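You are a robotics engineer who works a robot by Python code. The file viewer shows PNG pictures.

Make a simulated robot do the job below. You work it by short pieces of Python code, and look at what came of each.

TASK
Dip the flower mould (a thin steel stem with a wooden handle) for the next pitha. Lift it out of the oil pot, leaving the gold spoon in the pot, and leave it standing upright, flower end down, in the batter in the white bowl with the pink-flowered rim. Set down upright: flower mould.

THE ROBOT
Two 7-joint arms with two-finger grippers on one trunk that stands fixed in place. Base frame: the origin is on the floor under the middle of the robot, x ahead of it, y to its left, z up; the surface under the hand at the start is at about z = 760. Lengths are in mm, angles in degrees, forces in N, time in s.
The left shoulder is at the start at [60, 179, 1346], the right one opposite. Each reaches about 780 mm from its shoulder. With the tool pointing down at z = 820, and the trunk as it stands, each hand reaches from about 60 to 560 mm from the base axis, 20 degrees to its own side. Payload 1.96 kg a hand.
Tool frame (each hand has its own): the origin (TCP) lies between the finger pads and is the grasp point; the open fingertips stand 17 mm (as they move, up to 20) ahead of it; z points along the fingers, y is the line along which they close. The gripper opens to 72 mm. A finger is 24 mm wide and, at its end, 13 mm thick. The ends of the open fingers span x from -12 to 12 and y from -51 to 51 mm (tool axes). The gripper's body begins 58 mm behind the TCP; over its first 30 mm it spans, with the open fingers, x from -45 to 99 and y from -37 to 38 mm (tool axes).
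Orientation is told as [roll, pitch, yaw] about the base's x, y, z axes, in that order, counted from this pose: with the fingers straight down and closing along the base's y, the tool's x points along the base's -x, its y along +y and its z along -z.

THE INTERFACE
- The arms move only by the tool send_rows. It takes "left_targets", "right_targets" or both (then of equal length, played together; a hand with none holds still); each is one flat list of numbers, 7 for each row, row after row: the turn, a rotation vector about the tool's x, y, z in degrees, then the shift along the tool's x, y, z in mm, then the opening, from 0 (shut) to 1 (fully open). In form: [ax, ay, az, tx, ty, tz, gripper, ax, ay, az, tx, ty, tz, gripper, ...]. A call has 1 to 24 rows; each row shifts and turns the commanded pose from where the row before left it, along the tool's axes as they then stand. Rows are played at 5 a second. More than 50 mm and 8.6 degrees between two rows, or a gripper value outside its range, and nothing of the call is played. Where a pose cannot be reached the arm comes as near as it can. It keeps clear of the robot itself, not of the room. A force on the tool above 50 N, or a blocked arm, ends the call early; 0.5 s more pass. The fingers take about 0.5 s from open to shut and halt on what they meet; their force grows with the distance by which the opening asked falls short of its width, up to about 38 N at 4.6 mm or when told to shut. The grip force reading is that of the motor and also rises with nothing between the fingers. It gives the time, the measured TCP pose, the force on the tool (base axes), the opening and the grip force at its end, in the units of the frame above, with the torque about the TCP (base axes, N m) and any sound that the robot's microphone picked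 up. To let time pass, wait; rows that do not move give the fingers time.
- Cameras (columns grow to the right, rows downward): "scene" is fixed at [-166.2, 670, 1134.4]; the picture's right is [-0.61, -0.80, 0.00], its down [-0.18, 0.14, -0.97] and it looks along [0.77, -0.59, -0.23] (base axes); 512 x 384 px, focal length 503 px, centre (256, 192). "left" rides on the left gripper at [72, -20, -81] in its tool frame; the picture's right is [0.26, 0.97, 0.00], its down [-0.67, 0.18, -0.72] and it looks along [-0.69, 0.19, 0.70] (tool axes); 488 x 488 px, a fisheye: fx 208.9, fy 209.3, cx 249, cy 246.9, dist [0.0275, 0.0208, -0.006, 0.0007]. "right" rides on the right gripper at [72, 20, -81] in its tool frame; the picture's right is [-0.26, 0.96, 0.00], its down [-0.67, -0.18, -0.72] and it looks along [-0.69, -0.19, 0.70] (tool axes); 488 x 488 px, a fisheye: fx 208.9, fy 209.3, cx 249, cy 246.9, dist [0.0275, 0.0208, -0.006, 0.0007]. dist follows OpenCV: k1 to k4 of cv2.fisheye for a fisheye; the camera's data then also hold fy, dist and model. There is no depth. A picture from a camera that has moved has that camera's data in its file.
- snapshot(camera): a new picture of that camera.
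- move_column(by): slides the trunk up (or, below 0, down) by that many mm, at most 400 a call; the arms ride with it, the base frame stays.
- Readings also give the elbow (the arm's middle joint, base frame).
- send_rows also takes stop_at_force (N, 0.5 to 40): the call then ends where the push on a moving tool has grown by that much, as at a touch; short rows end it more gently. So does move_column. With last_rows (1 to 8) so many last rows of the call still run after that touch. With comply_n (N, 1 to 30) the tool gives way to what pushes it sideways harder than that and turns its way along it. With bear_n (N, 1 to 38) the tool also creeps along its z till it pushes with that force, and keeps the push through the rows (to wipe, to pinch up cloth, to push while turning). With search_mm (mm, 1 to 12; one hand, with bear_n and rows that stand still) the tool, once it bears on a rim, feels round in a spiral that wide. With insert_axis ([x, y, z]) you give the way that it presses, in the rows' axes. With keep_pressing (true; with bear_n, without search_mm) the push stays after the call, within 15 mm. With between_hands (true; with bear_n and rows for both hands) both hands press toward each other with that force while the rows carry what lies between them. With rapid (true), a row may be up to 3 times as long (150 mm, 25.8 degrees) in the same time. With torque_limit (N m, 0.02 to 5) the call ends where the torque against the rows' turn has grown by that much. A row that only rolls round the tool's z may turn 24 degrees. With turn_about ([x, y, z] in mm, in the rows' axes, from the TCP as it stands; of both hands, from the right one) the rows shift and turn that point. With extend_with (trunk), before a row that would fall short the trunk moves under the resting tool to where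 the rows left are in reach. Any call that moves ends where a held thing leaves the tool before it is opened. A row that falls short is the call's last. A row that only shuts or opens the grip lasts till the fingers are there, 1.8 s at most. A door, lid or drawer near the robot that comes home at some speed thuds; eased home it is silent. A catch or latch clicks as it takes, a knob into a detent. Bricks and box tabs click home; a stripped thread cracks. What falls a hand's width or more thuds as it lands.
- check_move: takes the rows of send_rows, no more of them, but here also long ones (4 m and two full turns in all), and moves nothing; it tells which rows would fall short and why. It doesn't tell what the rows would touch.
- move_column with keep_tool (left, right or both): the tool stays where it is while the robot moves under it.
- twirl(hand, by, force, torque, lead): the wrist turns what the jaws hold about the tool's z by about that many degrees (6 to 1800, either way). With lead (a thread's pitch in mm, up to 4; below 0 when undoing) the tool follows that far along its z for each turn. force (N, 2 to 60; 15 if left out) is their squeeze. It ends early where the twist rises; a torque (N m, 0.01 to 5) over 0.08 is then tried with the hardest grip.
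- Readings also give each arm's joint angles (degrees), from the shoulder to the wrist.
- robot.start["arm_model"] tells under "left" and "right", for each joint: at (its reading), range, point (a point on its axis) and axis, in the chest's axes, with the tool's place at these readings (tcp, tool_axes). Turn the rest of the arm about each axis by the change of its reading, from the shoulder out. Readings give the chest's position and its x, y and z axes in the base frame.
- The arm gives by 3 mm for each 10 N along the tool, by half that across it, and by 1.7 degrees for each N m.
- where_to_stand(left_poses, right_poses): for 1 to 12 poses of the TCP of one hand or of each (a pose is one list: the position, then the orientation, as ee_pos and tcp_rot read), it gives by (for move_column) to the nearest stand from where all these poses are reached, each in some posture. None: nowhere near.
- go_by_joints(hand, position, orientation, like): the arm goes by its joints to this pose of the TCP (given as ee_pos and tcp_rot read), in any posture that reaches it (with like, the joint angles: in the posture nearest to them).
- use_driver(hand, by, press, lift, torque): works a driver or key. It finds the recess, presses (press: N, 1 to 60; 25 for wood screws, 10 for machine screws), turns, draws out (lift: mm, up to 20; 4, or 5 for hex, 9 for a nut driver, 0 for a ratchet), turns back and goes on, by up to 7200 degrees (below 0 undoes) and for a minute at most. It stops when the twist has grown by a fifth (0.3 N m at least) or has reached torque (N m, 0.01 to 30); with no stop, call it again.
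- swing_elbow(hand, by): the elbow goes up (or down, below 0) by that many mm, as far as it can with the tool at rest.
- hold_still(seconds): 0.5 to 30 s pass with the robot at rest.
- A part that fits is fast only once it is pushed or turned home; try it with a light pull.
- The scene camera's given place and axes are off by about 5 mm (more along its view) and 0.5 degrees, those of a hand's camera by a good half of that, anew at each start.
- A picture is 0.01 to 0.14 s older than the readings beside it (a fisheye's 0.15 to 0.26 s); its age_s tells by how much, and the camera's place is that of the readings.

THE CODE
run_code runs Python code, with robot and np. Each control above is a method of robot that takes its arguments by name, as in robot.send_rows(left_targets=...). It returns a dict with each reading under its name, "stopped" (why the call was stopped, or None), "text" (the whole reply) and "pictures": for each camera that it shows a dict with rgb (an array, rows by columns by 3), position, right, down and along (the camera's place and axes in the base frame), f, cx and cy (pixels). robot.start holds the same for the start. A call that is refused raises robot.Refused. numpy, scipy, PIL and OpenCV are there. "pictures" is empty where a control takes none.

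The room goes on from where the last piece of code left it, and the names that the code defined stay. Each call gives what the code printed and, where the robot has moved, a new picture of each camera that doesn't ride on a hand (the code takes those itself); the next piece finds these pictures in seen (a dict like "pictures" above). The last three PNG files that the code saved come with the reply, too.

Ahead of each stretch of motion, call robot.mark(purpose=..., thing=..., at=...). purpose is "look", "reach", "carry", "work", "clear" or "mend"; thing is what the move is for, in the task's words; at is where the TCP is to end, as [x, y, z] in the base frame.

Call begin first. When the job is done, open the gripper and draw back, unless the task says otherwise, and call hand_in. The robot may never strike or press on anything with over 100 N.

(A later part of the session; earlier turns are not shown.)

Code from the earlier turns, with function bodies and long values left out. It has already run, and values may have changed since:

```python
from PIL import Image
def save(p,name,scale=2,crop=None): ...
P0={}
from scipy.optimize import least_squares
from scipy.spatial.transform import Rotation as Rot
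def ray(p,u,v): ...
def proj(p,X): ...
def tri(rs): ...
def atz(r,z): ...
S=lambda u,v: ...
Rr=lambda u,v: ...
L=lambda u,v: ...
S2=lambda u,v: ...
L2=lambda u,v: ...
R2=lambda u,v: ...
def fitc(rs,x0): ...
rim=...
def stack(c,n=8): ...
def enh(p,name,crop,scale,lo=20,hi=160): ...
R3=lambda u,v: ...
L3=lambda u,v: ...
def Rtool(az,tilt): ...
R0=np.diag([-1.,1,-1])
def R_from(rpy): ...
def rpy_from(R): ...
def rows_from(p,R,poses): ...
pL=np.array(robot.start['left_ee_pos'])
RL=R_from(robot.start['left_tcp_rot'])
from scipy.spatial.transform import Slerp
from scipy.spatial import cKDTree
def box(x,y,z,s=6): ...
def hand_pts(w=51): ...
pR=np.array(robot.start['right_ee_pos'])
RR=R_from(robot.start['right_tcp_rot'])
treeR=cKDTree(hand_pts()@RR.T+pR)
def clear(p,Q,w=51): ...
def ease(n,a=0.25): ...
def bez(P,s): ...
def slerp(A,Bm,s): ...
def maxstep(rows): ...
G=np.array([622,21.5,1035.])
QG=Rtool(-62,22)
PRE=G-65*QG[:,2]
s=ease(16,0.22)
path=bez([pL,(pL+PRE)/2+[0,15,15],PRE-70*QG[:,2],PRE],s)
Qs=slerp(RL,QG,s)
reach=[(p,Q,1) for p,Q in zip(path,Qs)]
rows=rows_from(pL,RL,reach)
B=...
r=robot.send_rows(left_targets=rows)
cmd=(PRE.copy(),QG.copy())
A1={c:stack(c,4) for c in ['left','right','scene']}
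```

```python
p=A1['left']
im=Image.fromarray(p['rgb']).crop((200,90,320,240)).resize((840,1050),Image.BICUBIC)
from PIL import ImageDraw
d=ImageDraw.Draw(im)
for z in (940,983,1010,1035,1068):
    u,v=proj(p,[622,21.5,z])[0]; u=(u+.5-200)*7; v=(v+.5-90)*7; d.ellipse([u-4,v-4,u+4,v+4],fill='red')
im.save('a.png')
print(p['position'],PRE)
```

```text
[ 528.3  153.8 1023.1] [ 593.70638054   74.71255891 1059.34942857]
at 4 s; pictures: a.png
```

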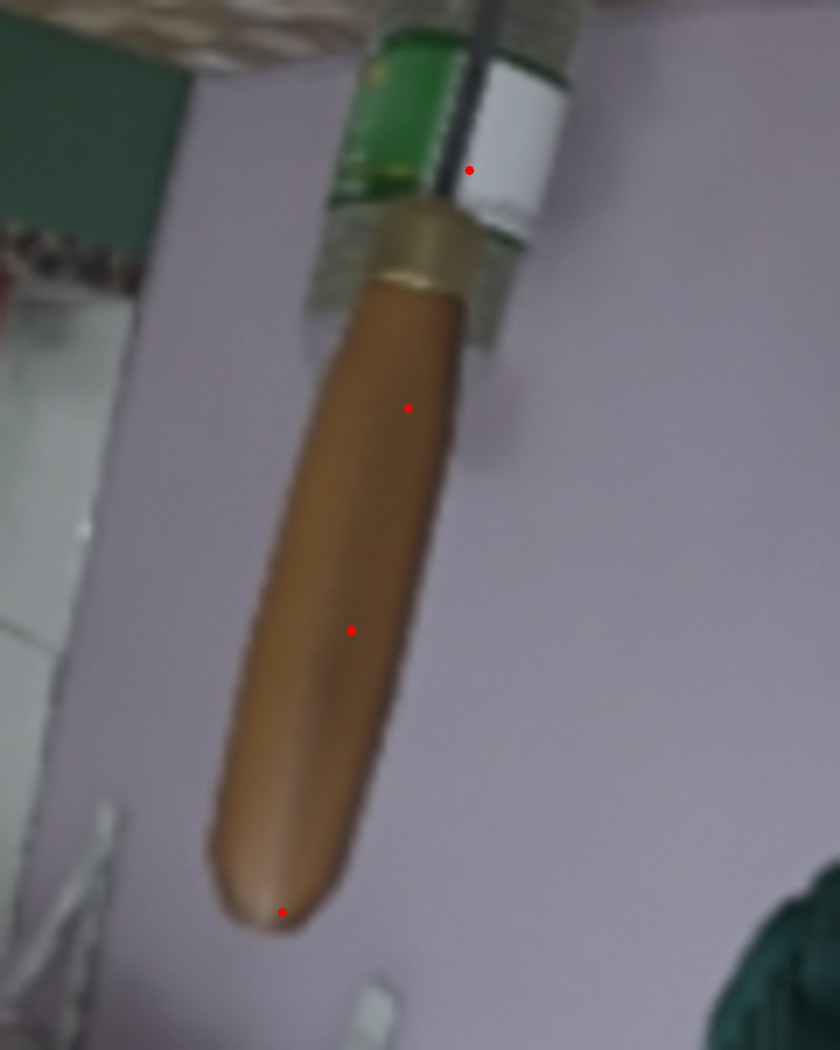

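```python
pm=np.array(r['left_ee_pos']); Rm=R_from(r['left_tcp_rot'])
def overlay(p,pts,crop,sc,name):
    im=Image.fromarray(np.clip(p['f32']*1.4,0,255).astype(np.uint8)).crop(crop); im=im.resize((im.width*sc,im.height*sc),Image.BICUBIC); d=ImageDraw.Draw(im)
    for X in pts:
        u,v=proj(p,X)[0]; o=.5 if p.get('model') else 0; u=(u+o-crop[0])*sc; v=(v+o-crop[1])*sc; d.ellipse([u-3,v-3,u+3,v+3],fill='red')
    im.save(name)
pts=[pm+Rm@np.array([x,y,z]) for x in (-12,12) for y,z in ((-51,12),(-38,17),(38,17),(51,12))]+[pm+Rm@np.array([0,y,0]) for y in (-36,0,36)]
overlay(A1['left'],pts,(135,160,355,290),5,'a.png')
overlay(A1['right'],pts+[np.array([622,21.5,z]) for z in (840,900,983,1035,1068)],(260,130,400,250),8,'b.png')
L4=lambda u,v: ray(A1['left'],200+u/7-.5,90+v/7-.5)
print(tri([L4(443,200),S(308,370),Rr(678,685),L(297,682)]),tri([L4(443,200),Rr(678,685)]))
print(tri([L4(265,925),S(311,77),L(135,932)]))
```

```text
(array([621. ,  21. , 984.7]), [2.4, 2.9, 2.6, 0.6]) (array([619.4,  19.7, 986.1]), [1.4, 1.4])
(array([ 618.1,   26.4, 1068.6]), [1.3, 0.3, 1.0])
at 4 s; pictures: a.png, b.png
```

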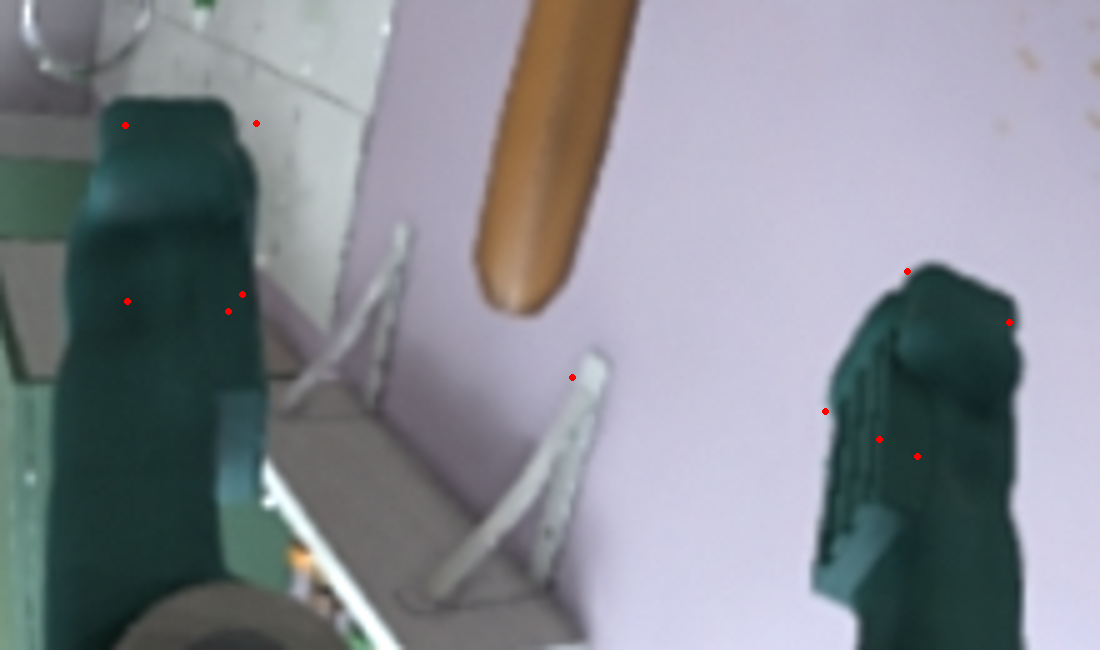

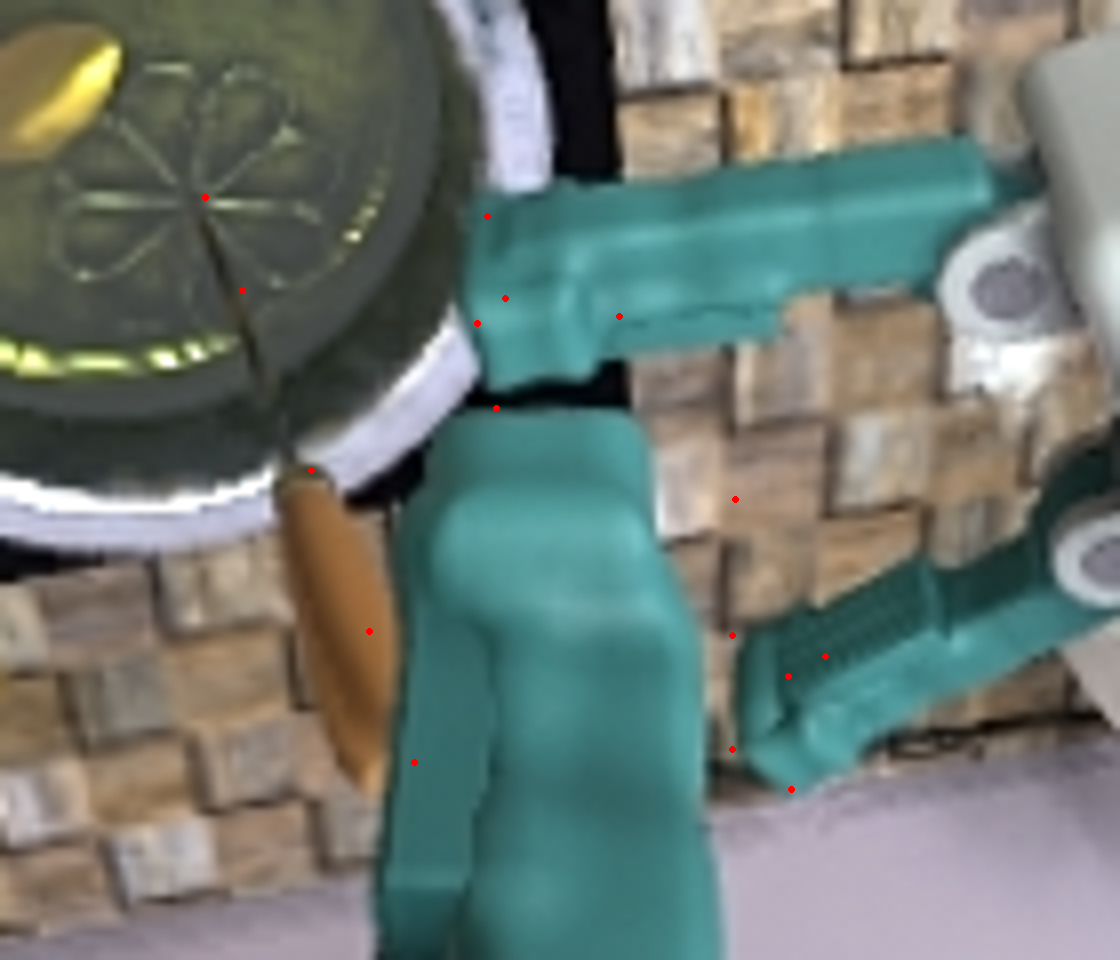

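```python
G=np.array([621.3,21,1036.])
s=ease(6,0.4)
poses=[(cmd[0]+(G-cmd[0])*u,QG,g) for u,g in zip(s,[1,0.93,0.85,0.76,0.67,0.58])]+[(G,QG,g) for g in (0.46,0.35,0.25,0.12,0,0)]
robot.mark(purpose='reach',thing='flower mould',at=[float(x) for x in G])
r=robot.send_rows(left_targets=rows_from(*cmd,poses)); print(r['text']); cmd=(G.copy(),QG.copy())
A2={c:stack(c,4) for c in ['left','right','scene']}
save(A2['left'],'a.png',2); save(A2['right'],'b.png',7,(200,90,380,240)); save(A2['scene'],'c.png',6,(200,70,350,245))
```

```text
t: 8.2
left_ee_pos: [619.0, 21.6, 1035.0]
left_tcp_rot: [0.4, -68.0, -62.7]
left_contact_force: [0.3, -0.2, 0.8]
left_mean force: [0.28, -0.07, 0.38]
left_wrist_torque: [0.09, -0.03, -0.05]
left_grip_width: 11.8
left_grip_force: 31.9
left_joint angles: [35.8, 108.4, 69.5, 63.9, -5.9, 26.4, -104.9]
left_elbow: [281.6, 302.1, 1248.3]
right_ee_pos: [527.1, -28.0, 1170.9]
right_tcp_rot: [-0.1, 0.1, 0.0]
right_contact_force: [-0.4, -0.7, -0.6]
right_mean force: [-0.18, 0.09, -0.01]
right_wrist_torque: [-0.03, 0.0, 0.03]
right_grip_width: 72.0
right_grip_force: 0.1
right_joint angles: [-19.7, 44.3, -2.7, 81.3, 2.2, 54.5, 16.6]
right_elbow: [262.9, -107.3, 1515.1]
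left joints allow a turn about the tool's z of: [90.0, -310.0]
trunk travel left (down, up): [-891.0, 99.0]
chest position: [3.6, 0.6, 1346.2]
chest axes: [[1.0, 0.0, -0.0026], [0.0, 1.0, -0.0007], [0.0026, 0.0007, 1.0]]
at 8 s; pictures: scene, a.png, b.png, c.png
```

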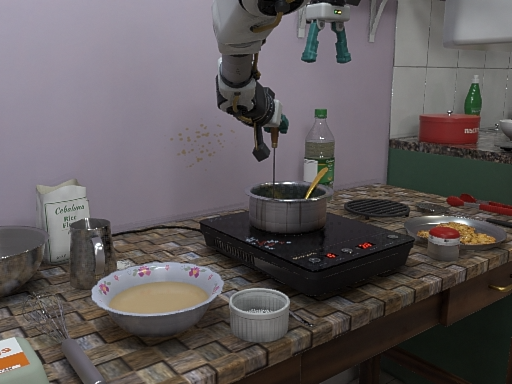

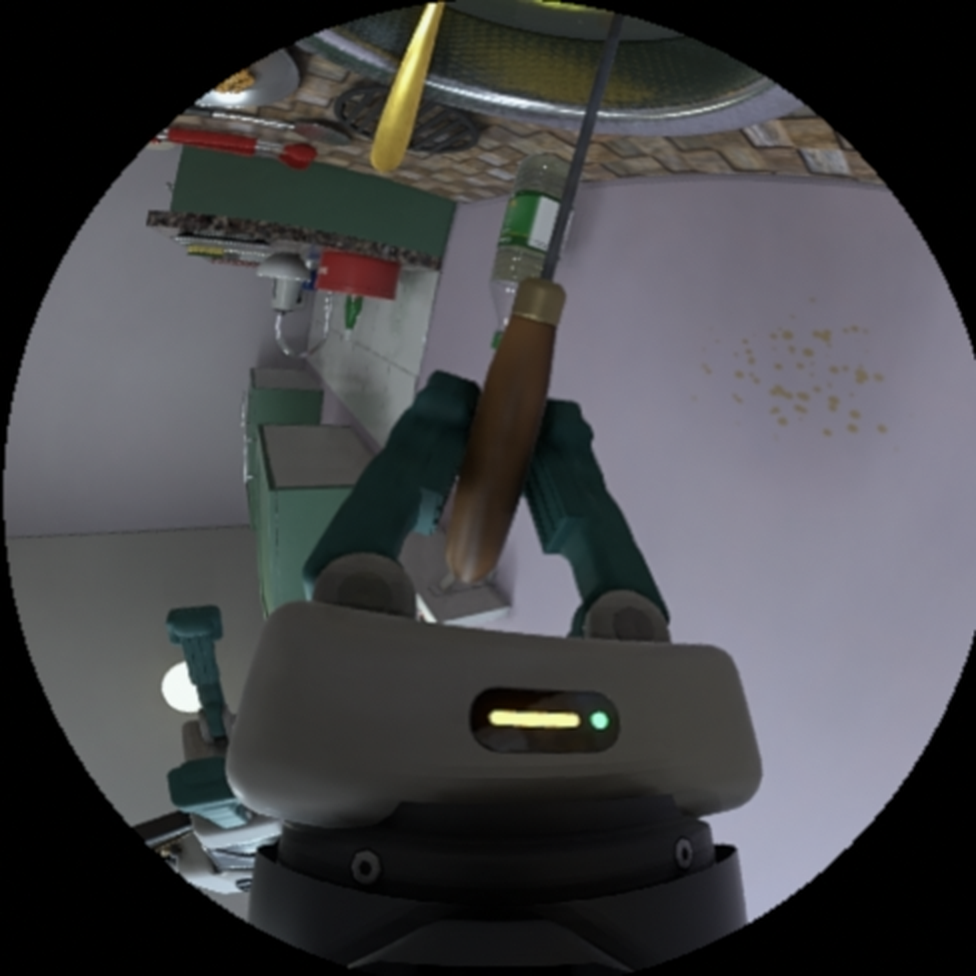

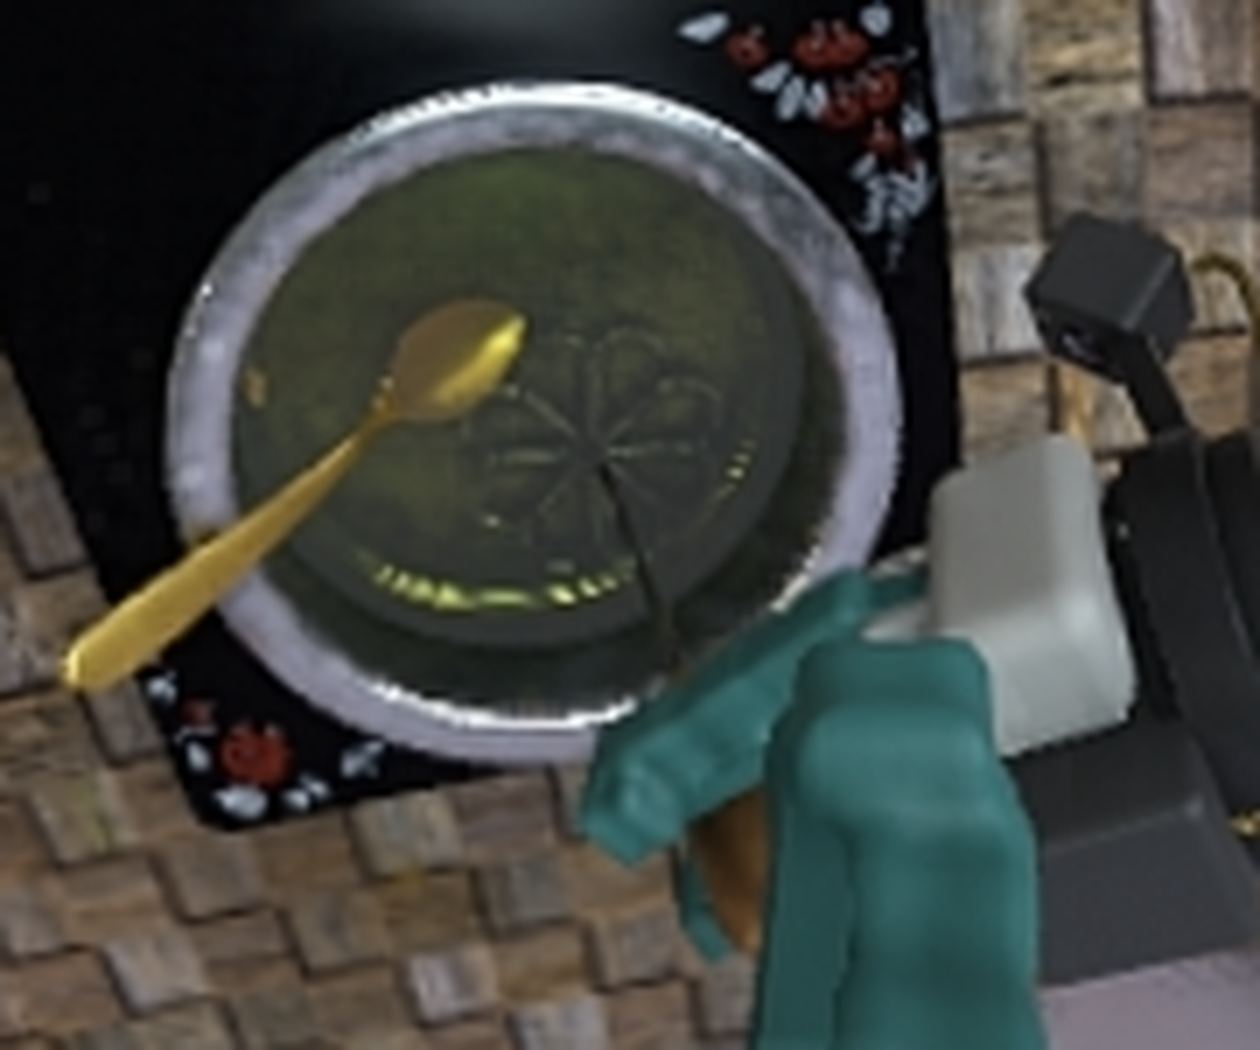

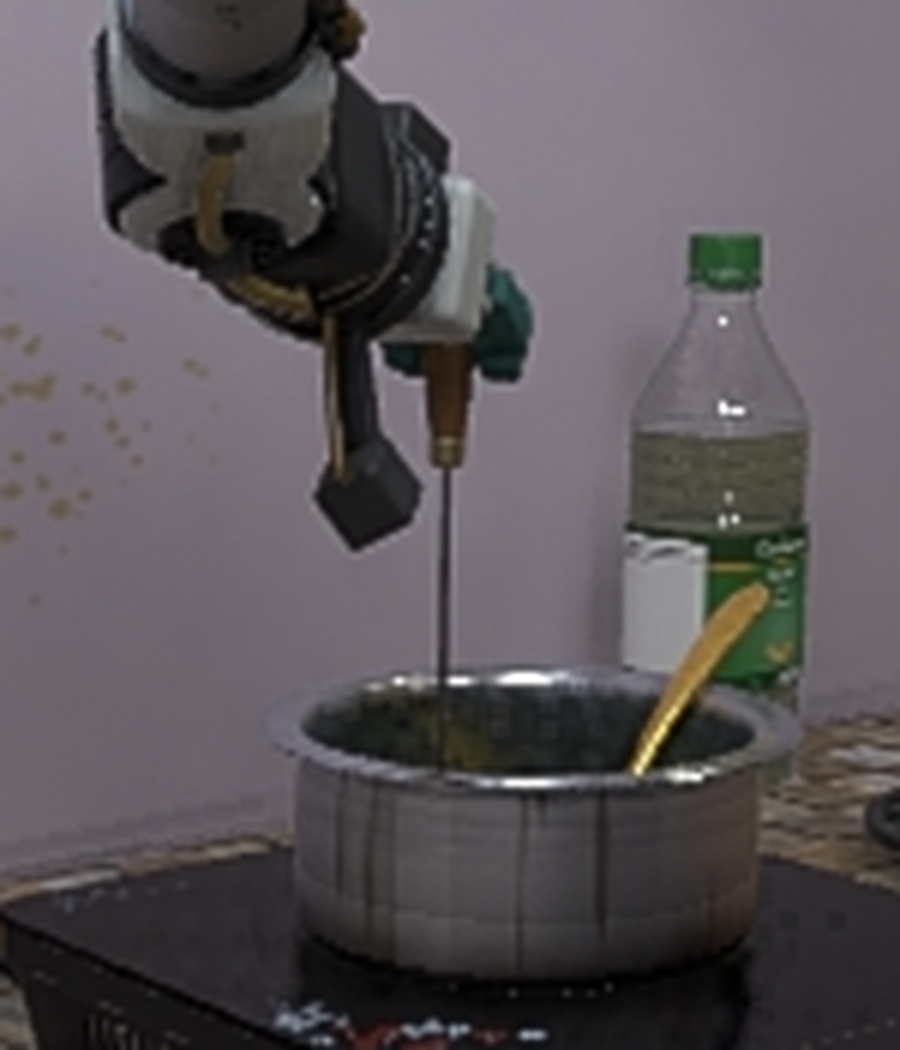

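```python
aw=np.array([0.6,0.8,0])
prof=[(1,1.5),(3,3.5),(5,6),(5.5,11),(5.5,19),(5,30),(4.5,45),(3.5,61),(2.5,75),(2,86),(2,92),(2,94)]
poses=[(G+aw*a+[0,0,h],QG,0) for a,h in prof]
print([round(clear(p,Q,40)) for p,Q,_ in poses])
T=poses[-1][0]
robot.mark(purpose='carry',thing='flower mould',at=[float(x) for x in T])
r=robot.send_rows(left_targets=rows_from(*cmd,poses)); print(r['text']); cmd=(T.copy(),QG.copy())
A3={c:stack(c,4) for c in ['left','right','scene']}
save(A3['left'],'a.png',2); save(A3['right'],'b.png',7,(200,90,380,240)); save(A3['scene'],'c.png',6,(200,70,350,245))
```

```text
[46, 46, 46, 43, 39, 35, 34, 33, 32, 32, 32, 32]
t: 11.0
left_ee_pos: [621.8, 20.8, 1129.0]
left_tcp_rot: [0.3, -68.1, -62.4]
left_contact_force: [-0.8, 0.5, -0.9]
left_wrist_torque: [0.0, -0.04, 0.0]
left_grip_width: 9.5
left_grip_force: 27.0
left_joint angles: [40.2, 93.5, 68.6, 77.9, -3.9, 22.1, -94.4]
left_elbow: [287.1, 327.1, 1318.4]
right_ee_pos: [527.3, -28.0, 1170.8]
right_tcp_rot: [-0.1, 0.1, 0.0]
right_contact_force: [0.0, -0.3, 0.1]
right_wrist_torque: [0.0, 0.02, 0.02]
right_grip_width: 72.0
right_grip_force: 0.0
right_joint angles: [-19.7, 44.2, -2.7, 81.3, 2.2, 54.5, 16.6]
right_elbow: [262.9, -107.3, 1515.1]
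left joints allow a turn about the tool's z of: [110.0, -310.0]
trunk travel left (down, up): [-891.0, 99.0]
chest position: [3.8, 0.5, 1346.2]
chest axes: [[1.0, 0.0, -0.0028], [0.0, 1.0, -0.0007], [0.0028, 0.0007, 1.0]]
at 11 s; pictures: scene, a.png, b.png, c.png
```

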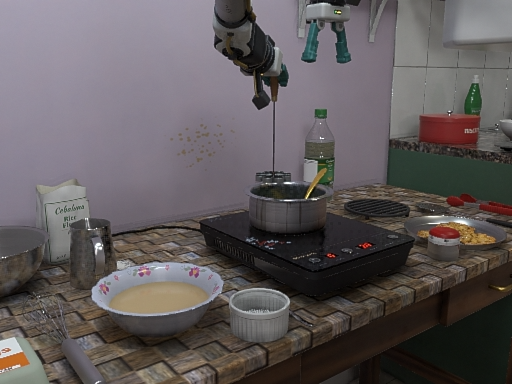

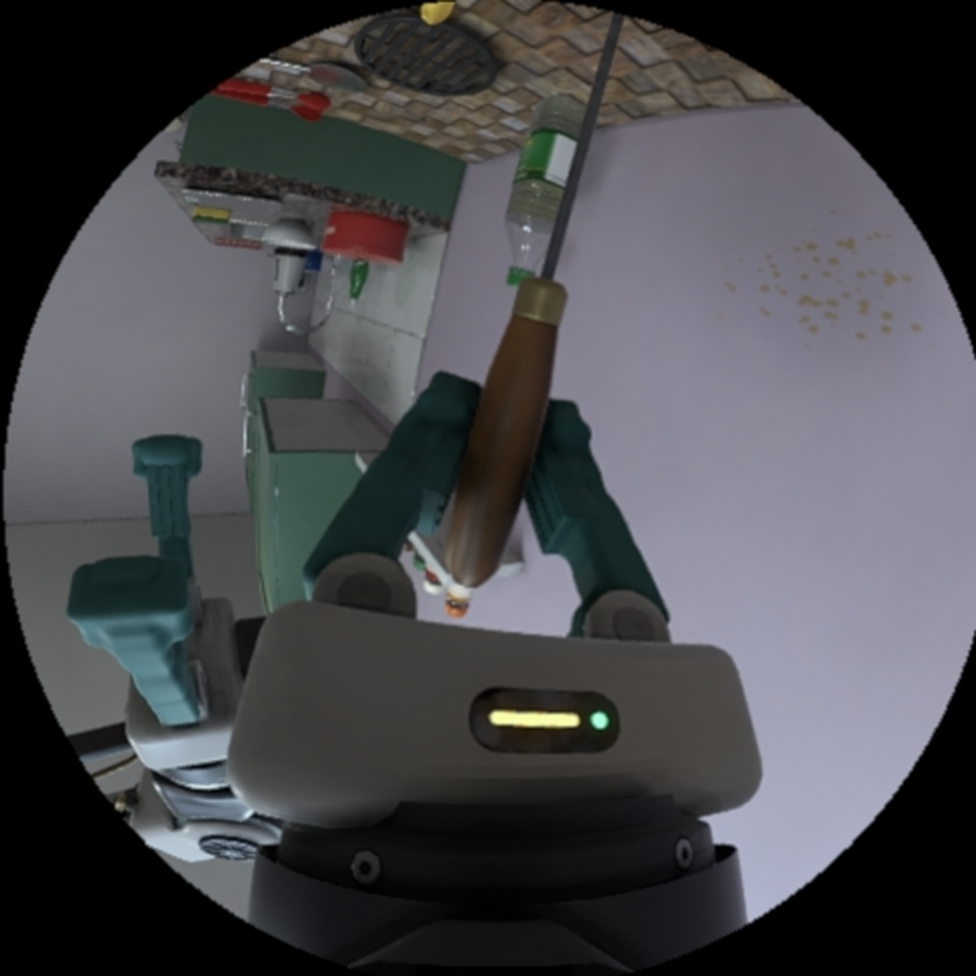

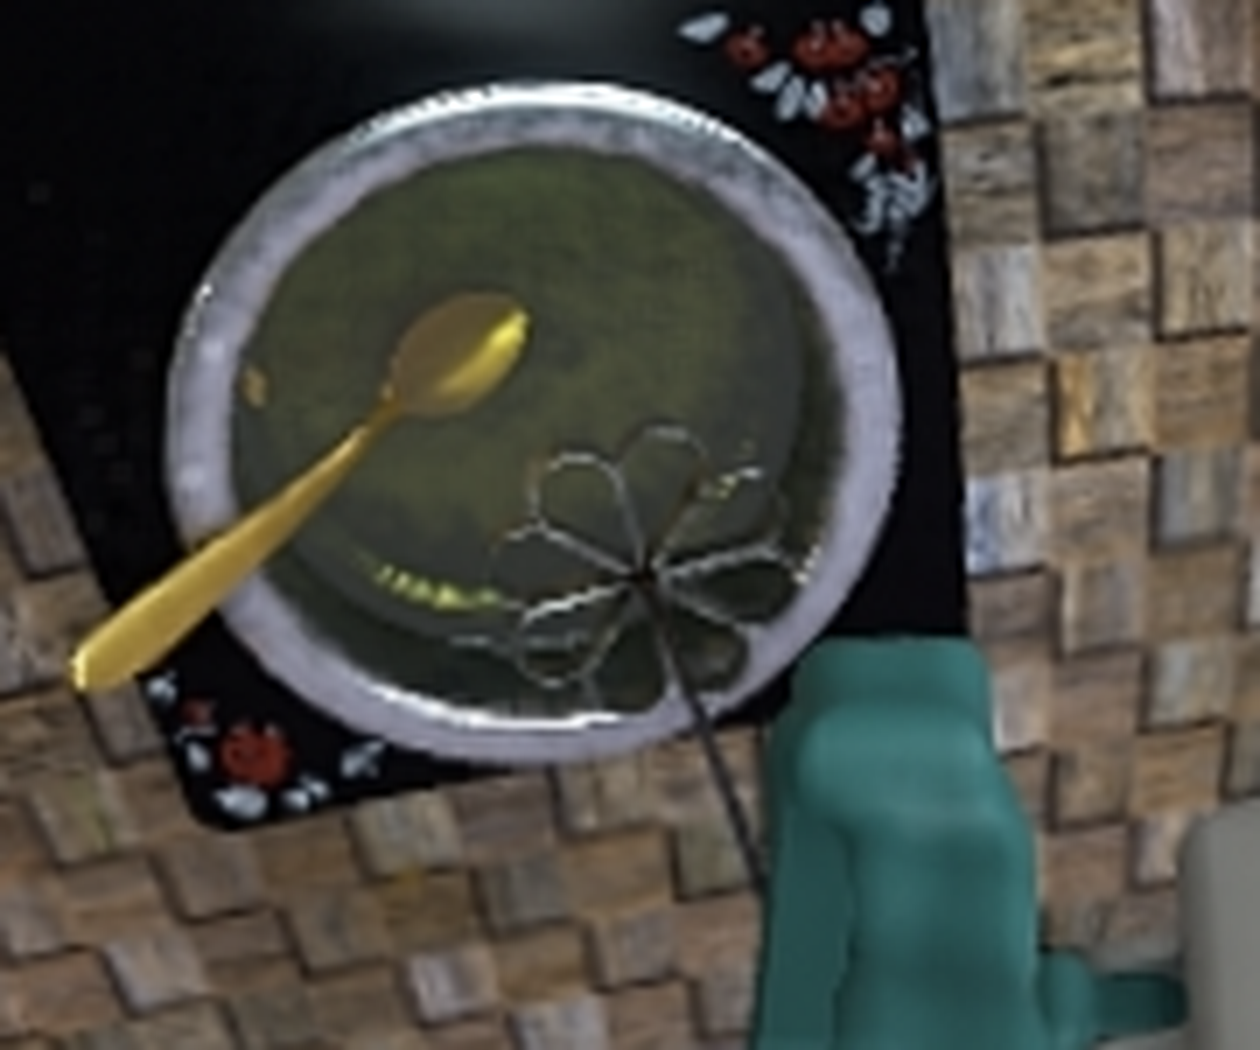

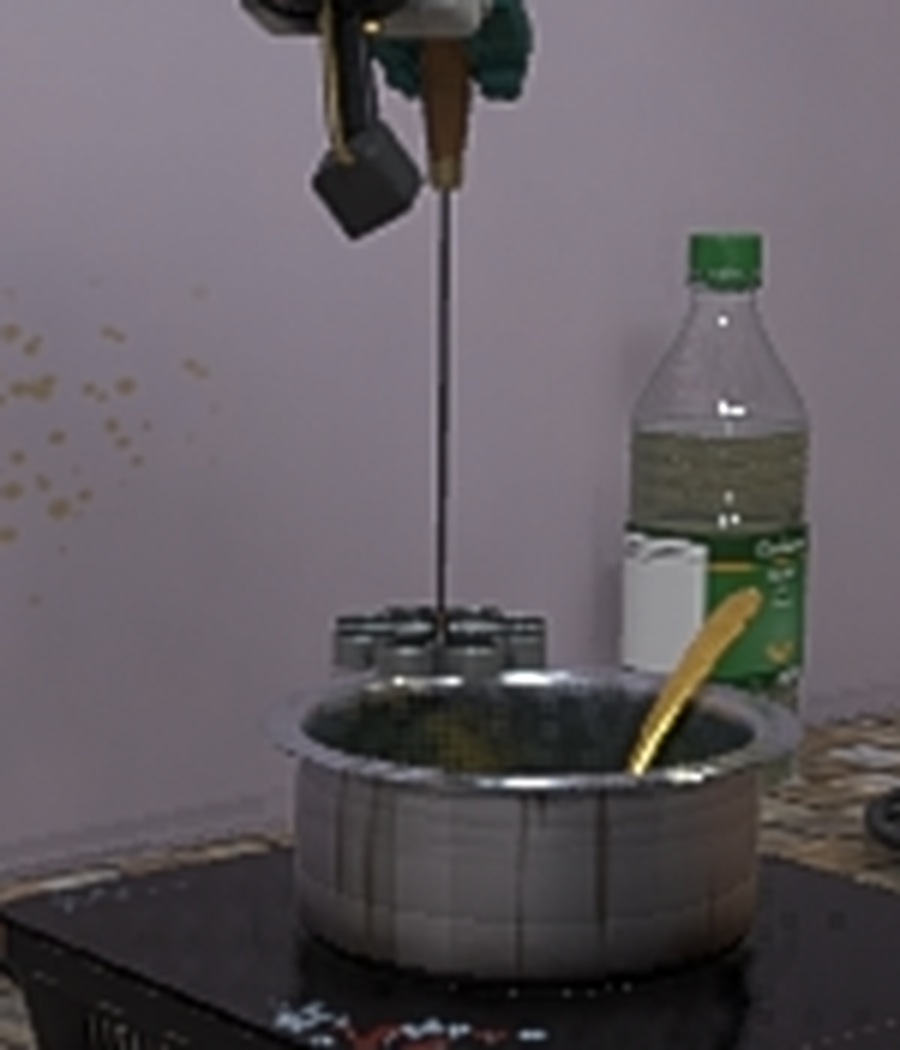

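```python
S5=lambda u,v: ray(A3['scene'],200+u/6,70+v/6)
R5=lambda u,v: ray(A3['right'],200+u/7-.5,90+v/7-.5)
L5=lambda u,v: ray(A3['left'],u/2-.5,v/2-.5)
pm=np.array(r['left_ee_pos']); Rm=R_from(r['left_tcp_rot'])
F=tri([S5(441,627),R5(645,577)]); print('flower top',F, F[0]-pm)
print('flower top z edge', [ (lambda o,d:(o+d*((F[0]-o)@d)).round(1))(*S5(*a)) for a in [(337,625),(337,665),(546,625),(546,665),(447,190)]])
# stem line from planes
def plane(r1,r2):
    n=np.cross(r1[1],r2[1]); n/=np.linalg.norm(n); return n,n@r1[0]
pls=[plane(S5(446.5,195),S5(441,610)),plane(R5(648,583),R5(762,890)),plane(L5(548,275),L5(617,18))]
for z in (935,1000,1075,1129):
    A=np.array([n[:2] for n,c in pls]); b=np.array([c-n[2]*z for n,c in pls]); x=np.linalg.lstsq(A,b,rcond=None)[0]; print(z,x.round(1),(A@x-b).round(1))
print('spoon end',tri([S5(755,592),R5(75,680)]))
save(A3['scene'],'a.png',12,(245,90,305,195))
```

```text
flower top (array([622.8,  22. , 927.5]), [1.5, 1.5]) [   1.     1.2 -201.5]
flower top z edge [array([645.6,  51.5, 928.7]), array([643.3,  53.3, 915.2]), array([600.1,  -4.3, 929.2]), array([597.8,  -2.5, 915.7]), array([ 629.7,   17.1, 1076.2])]
935 [622.3  21.8] [-1.9 -0.5  1.7]
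1000 [622.1  21.9] [-1.6 -0.4  1.4]
1075 [621.8  22.1] [-1.3 -0.3  1.1]
1129 [621.6  22.3] [-1.1 -0.3  0.9]
spoon end (array([ 615.3, -122.6,  924.6]), [1.6, 1.6])
at 11 s; pictures: a.png
```

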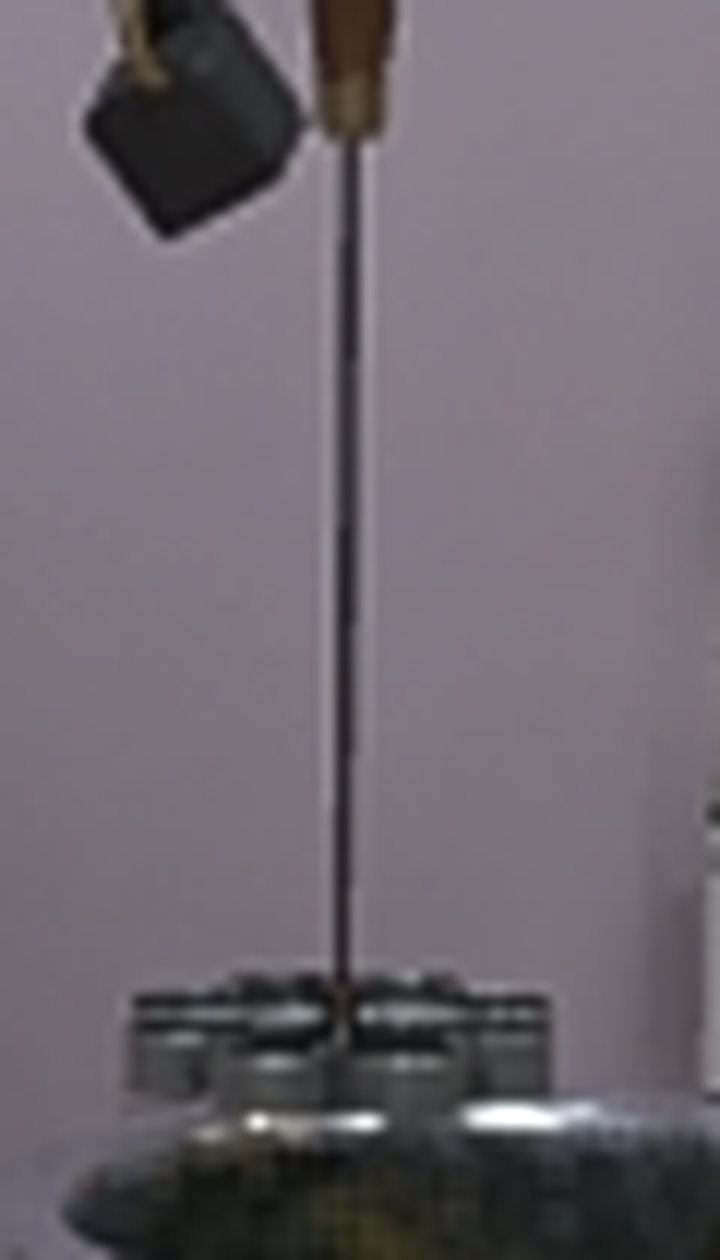

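```python
fl=np.array([atz(L2(*a),814) for a in [(352,715),(147,510),(235,222),(585,178),(785,440),(645,690)]]); print('rim flowers centre',fl.mean(0), np.linalg.norm(fl-fl.mean(0),axis=1).round(1))
Q2=Rtool(-25,22)
H=np.array([479,359,1040.])
s=ease(17,0.4)
path=bez([T,T+(H-T)*[0.5,0.5,0]+[0,0,10],H+[5,-12,110],H],s)
Qs=slerp(QG,Q2,s**1.2)
poses=[(p,Q,0) for p,Q in zip(path,Qs)]
for p,Q,_ in poses: print(p.round(), 'flower bottom',round(p[2]-214),'gap to pot rim xy',round(np.hypot(p[0]-598,p[1]-3)-94-38),'clear',round(clear(p,Q,40)))
rows=rows_from(*cmd,poses); ck=robot.check_move(left_targets=rows)['text']; print(maxstep(rows),ck)
if 'every row' in ck and np.linalg.norm(fl.mean(0)[:2]-H[:2])<5:
    robot.mark(purpose='carry',thing='flower mould',at=[479.,359.,980.])
    r=robot.send_rows(left_targets=rows); print(r['text']); cmd=(H.copy(),Q2.copy())
    A4={c:stack(c,4) for c in ['left','right','scene']}
    save(A4['left'],'a.png',2); save(A4['right'],'b.png',8,(360,20,488,150)); save(A4['scene'],'c.png',5,(70,110,260,345))
```

```text
rim flowers centre [477.85 358.2  814.  ] [83.  83.9 84.2 83.4 84.4 83.4]
[ 622.   24. 1130.] flower bottom 916 gap to pot rim xy -100 clear 33
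[ 619.   31. 1131.] flower bottom 917 gap to pot rim xy -97 clear 33
[ 613.   45. 1131.] flower bottom 917 gap to pot rim xy -87 clear 34
[ 604.   66. 1133.] flower bottom 919 gap to pot rim xy -69 clear 37
[ 592.   93. 1134.] flower bottom 920 gap to pot rim xy -41 clear 45
[ 579.  125. 1135.] flower bottom 921 gap to pot rim xy -8 clear 64
[ 564.  159. 1136.] flower bottom 922 gap to pot rim xy 28 clear 93
[ 549.  194. 1135.] flower bottom 921 gap to pot rim xy 65 clear 126
[ 535.  228. 1133.] flower bottom 919 gap to pot rim xy 102 clear 160
[ 520.  262. 1128.] flower bottom 914 gap to pot rim xy 138 clear 193
[ 506.  295. 1118.] flower bottom 904 gap to pot rim xy 174 clear 227
[ 494.  323. 1103.] flower bottom 889 gap to pot rim xy 205 clear 258
[ 486.  343. 1083.] flower bottom 869 gap to pot rim xy 227 clear 282
[ 481.  354. 1063.] flower bottom 849 gap to pot rim xy 238 clear 298
[ 480.  358. 1049.] flower bottom 835 gap to pot rim xy 242 clear 306
[ 479.  359. 1042.] flower bottom 828 gap to pot rim xy 243 clear 309
[ 479.  359. 1040.] flower bottom 826 gap to pot rim xy 243 clear 310
(np.float64(3.7), np.float64(37.3)) every row is in reach
t: 14.9
left_ee_pos: [476.5, 358.7, 1040.6]
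left_tcp_rot: [0.0, -68.1, -25.1]
left_contact_force: [-0.3, 1.3, -0.8]
left_wrist_torque: [-0.04, -0.02, -0.02]
left_grip_width: 9.5
left_grip_force: 26.5
left_joint angles: [101.2, 104.9, 59.5, 99.7, -10.4, 16.3, -108.8]
left_elbow: [37.1, 436.9, 1260.4]
right_ee_pos: [527.8, -28.0, 1171.8]
right_tcp_rot: [-0.1, 0.1, 0.0]
right_contact_force: [-0.5, 0.0, 0.3]
right_wrist_torque: [0.01, 0.0, 0.0]
right_grip_width: 72.0
right_grip_force: 0.1
right_joint angles: [-19.6, 44.7, -2.6, 81.0, 2.3, 54.4, 16.4]
right_elbow: [262.7, -108.9, 1513.5]
left joints allow a turn about the tool's z of: [100.0, -340.0]
trunk travel left (down, up): [-891.0, 99.0]
chest position: [3.1, 2.8, 1346.5]
chest axes: [[1.0, 0.0, -0.0017], [0.0, 1.0, -0.0015], [0.0017, 0.0015, 1.0]]
at 15 s; pictures: scene, a.png, b.png, c.png
```

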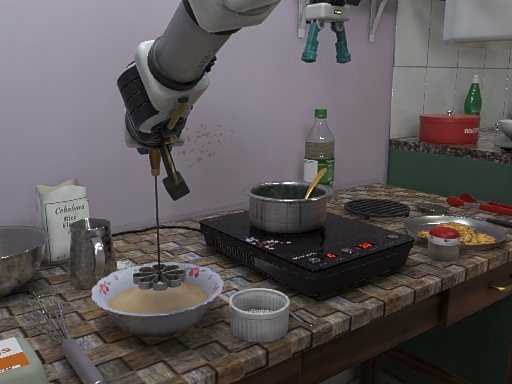

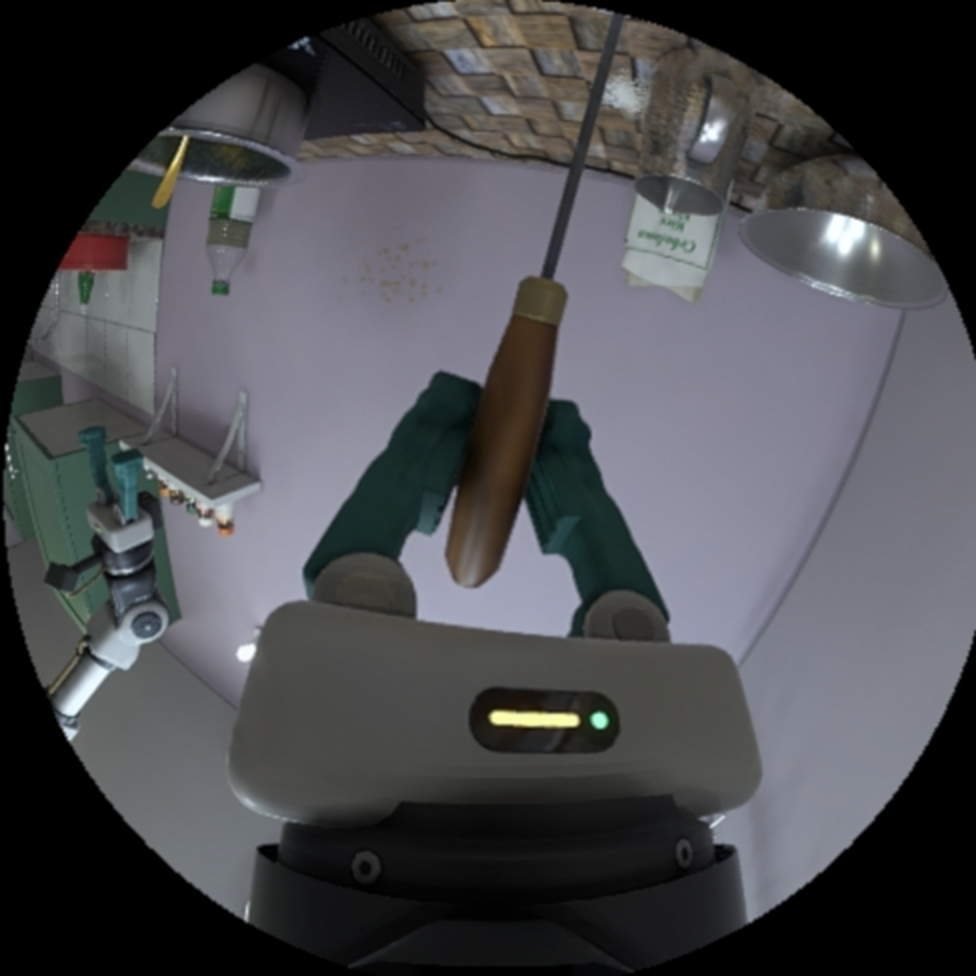

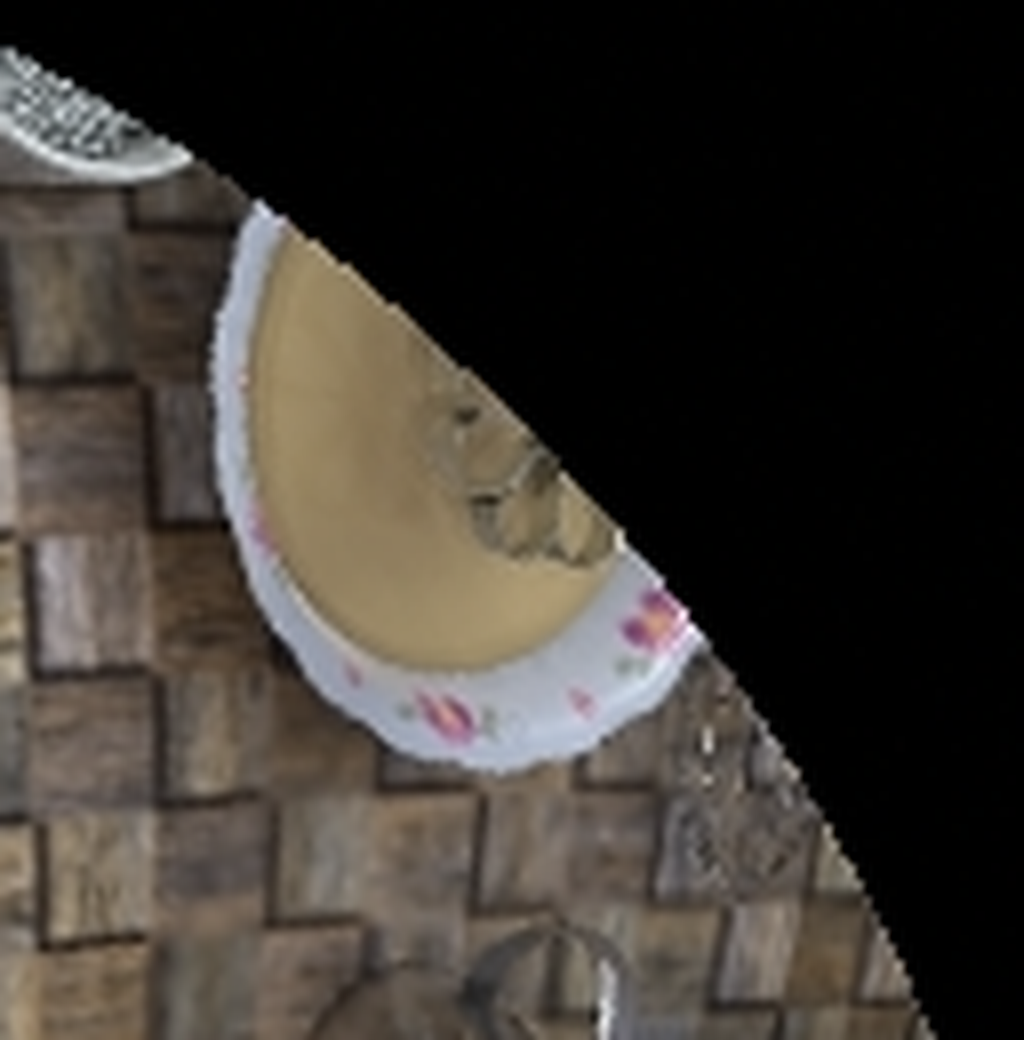

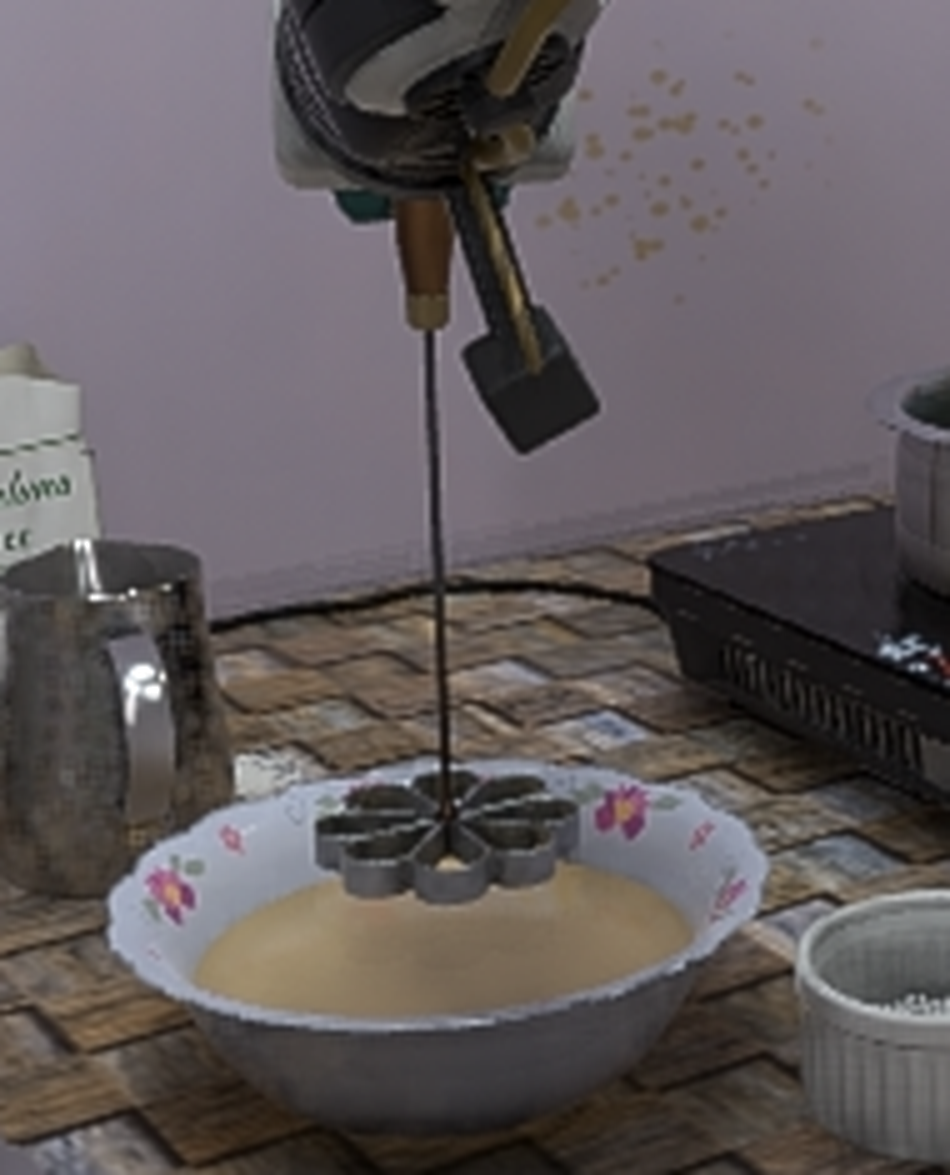

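```python
S6=lambda u,v: ray(A4['scene'],70+u/5,110+v/5)
R6=lambda u,v: ray(A4['right'],360+u/8-.5,20+v/8-.5)
L6=lambda u,v: ray(A4['left'],u/2-.5,v/2-.5)
pm=np.array(r['left_ee_pos'])
print('scene-only rim',fitc(rim[:14],[479,359,821,97]),'scene+right rim',fitc(rim[:14]+rim[-6:],[479,359,821,97]))
def fitc_z(rs,z):
    X=np.array([atz(q,z) for q in rs])[:,:2]
    s=least_squares(lambda q:np.linalg.norm(X-q[:2],axis=1)-q[2],[479,359,70]); return s.x.round(1)
for z in (819,821.6,824): print(z,'scene',fitc_z(rim[:14],z),'left',fitc_z(rim[14:-6],z),'right',fitc_z(rim[-6:],z))
print('flower top in scene',[atz(S6(447,816),z) for z in (838,840,842)])
print('flower outline right',[fitc_z([R6(*a) for a in [(445,400),(432,440),(475,525),(520,560),(590,565),(615,545)]],z) for z in (830,)])
pls=[plane(S6(429,335),S6(446,790)),plane(L6(548,275),L6(617,18))]
for n,c in pls:
    print('plane n',n.round(3),'offset of plumb line under TCP',[round(float(n@np.array([pm[0],pm[1],z])-c),1) for z in (830,900,1040)])
th=np.linspace(0,2*np.pi,25)[:-1]
circ=lambda c,rad:[np.array([c[0]+rad*np.cos(t),c[1]+rad*np.sin(t),c[2]]) for t in th]
overlay(A4['scene'],circ([pm[0],pm[1],840],37.5)+circ([479,359,821.6],97),(85,250,235,345),7,'a.png')
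overlay(A4['right'],circ([pm[0],pm[1],840],37.5)+circ([pm[0],pm[1],826],37.5)+circ([479,359,821.6],97),(380,40,460,125),12,'b.png')
```

```text
scene-only rim (array([-166.2,  670. , 1134.4,    0. ]), np.float64(0.0)) scene+right rim (array([482.1, 359.2, 821. ,  96.9]), np.float64(0.91))
819 scene [487.5 357.9  98. ] left [478.8 357.4  97.1] right [481.3 359.7  97.2]
821.6 scene [482.1 360.4  97.2] left [477.5 357.5  96.5] right [481.2 357.5  96.6]
824 scene [477.2 362.8  96.4] left [476.4 357.6  95.9] right [481.  355.5  96.1]
flower top in scene [array([488.9, 355.1, 838. ]), array([484.5, 357.2, 840. ]), array([480.1, 359.4, 842. ])]
flower outline right [array([478.2, 365.5,  40. ])]
plane n [0.437 0.9   0.01 ] offset of plumb line under TCP [-2.3, -1.6, -0.3]
plane n [ 0.252  0.968 -0.003] offset of plumb line under TCP [1.3, 1.1, 0.6]
at 15 s; pictures: a.png, b.png
```

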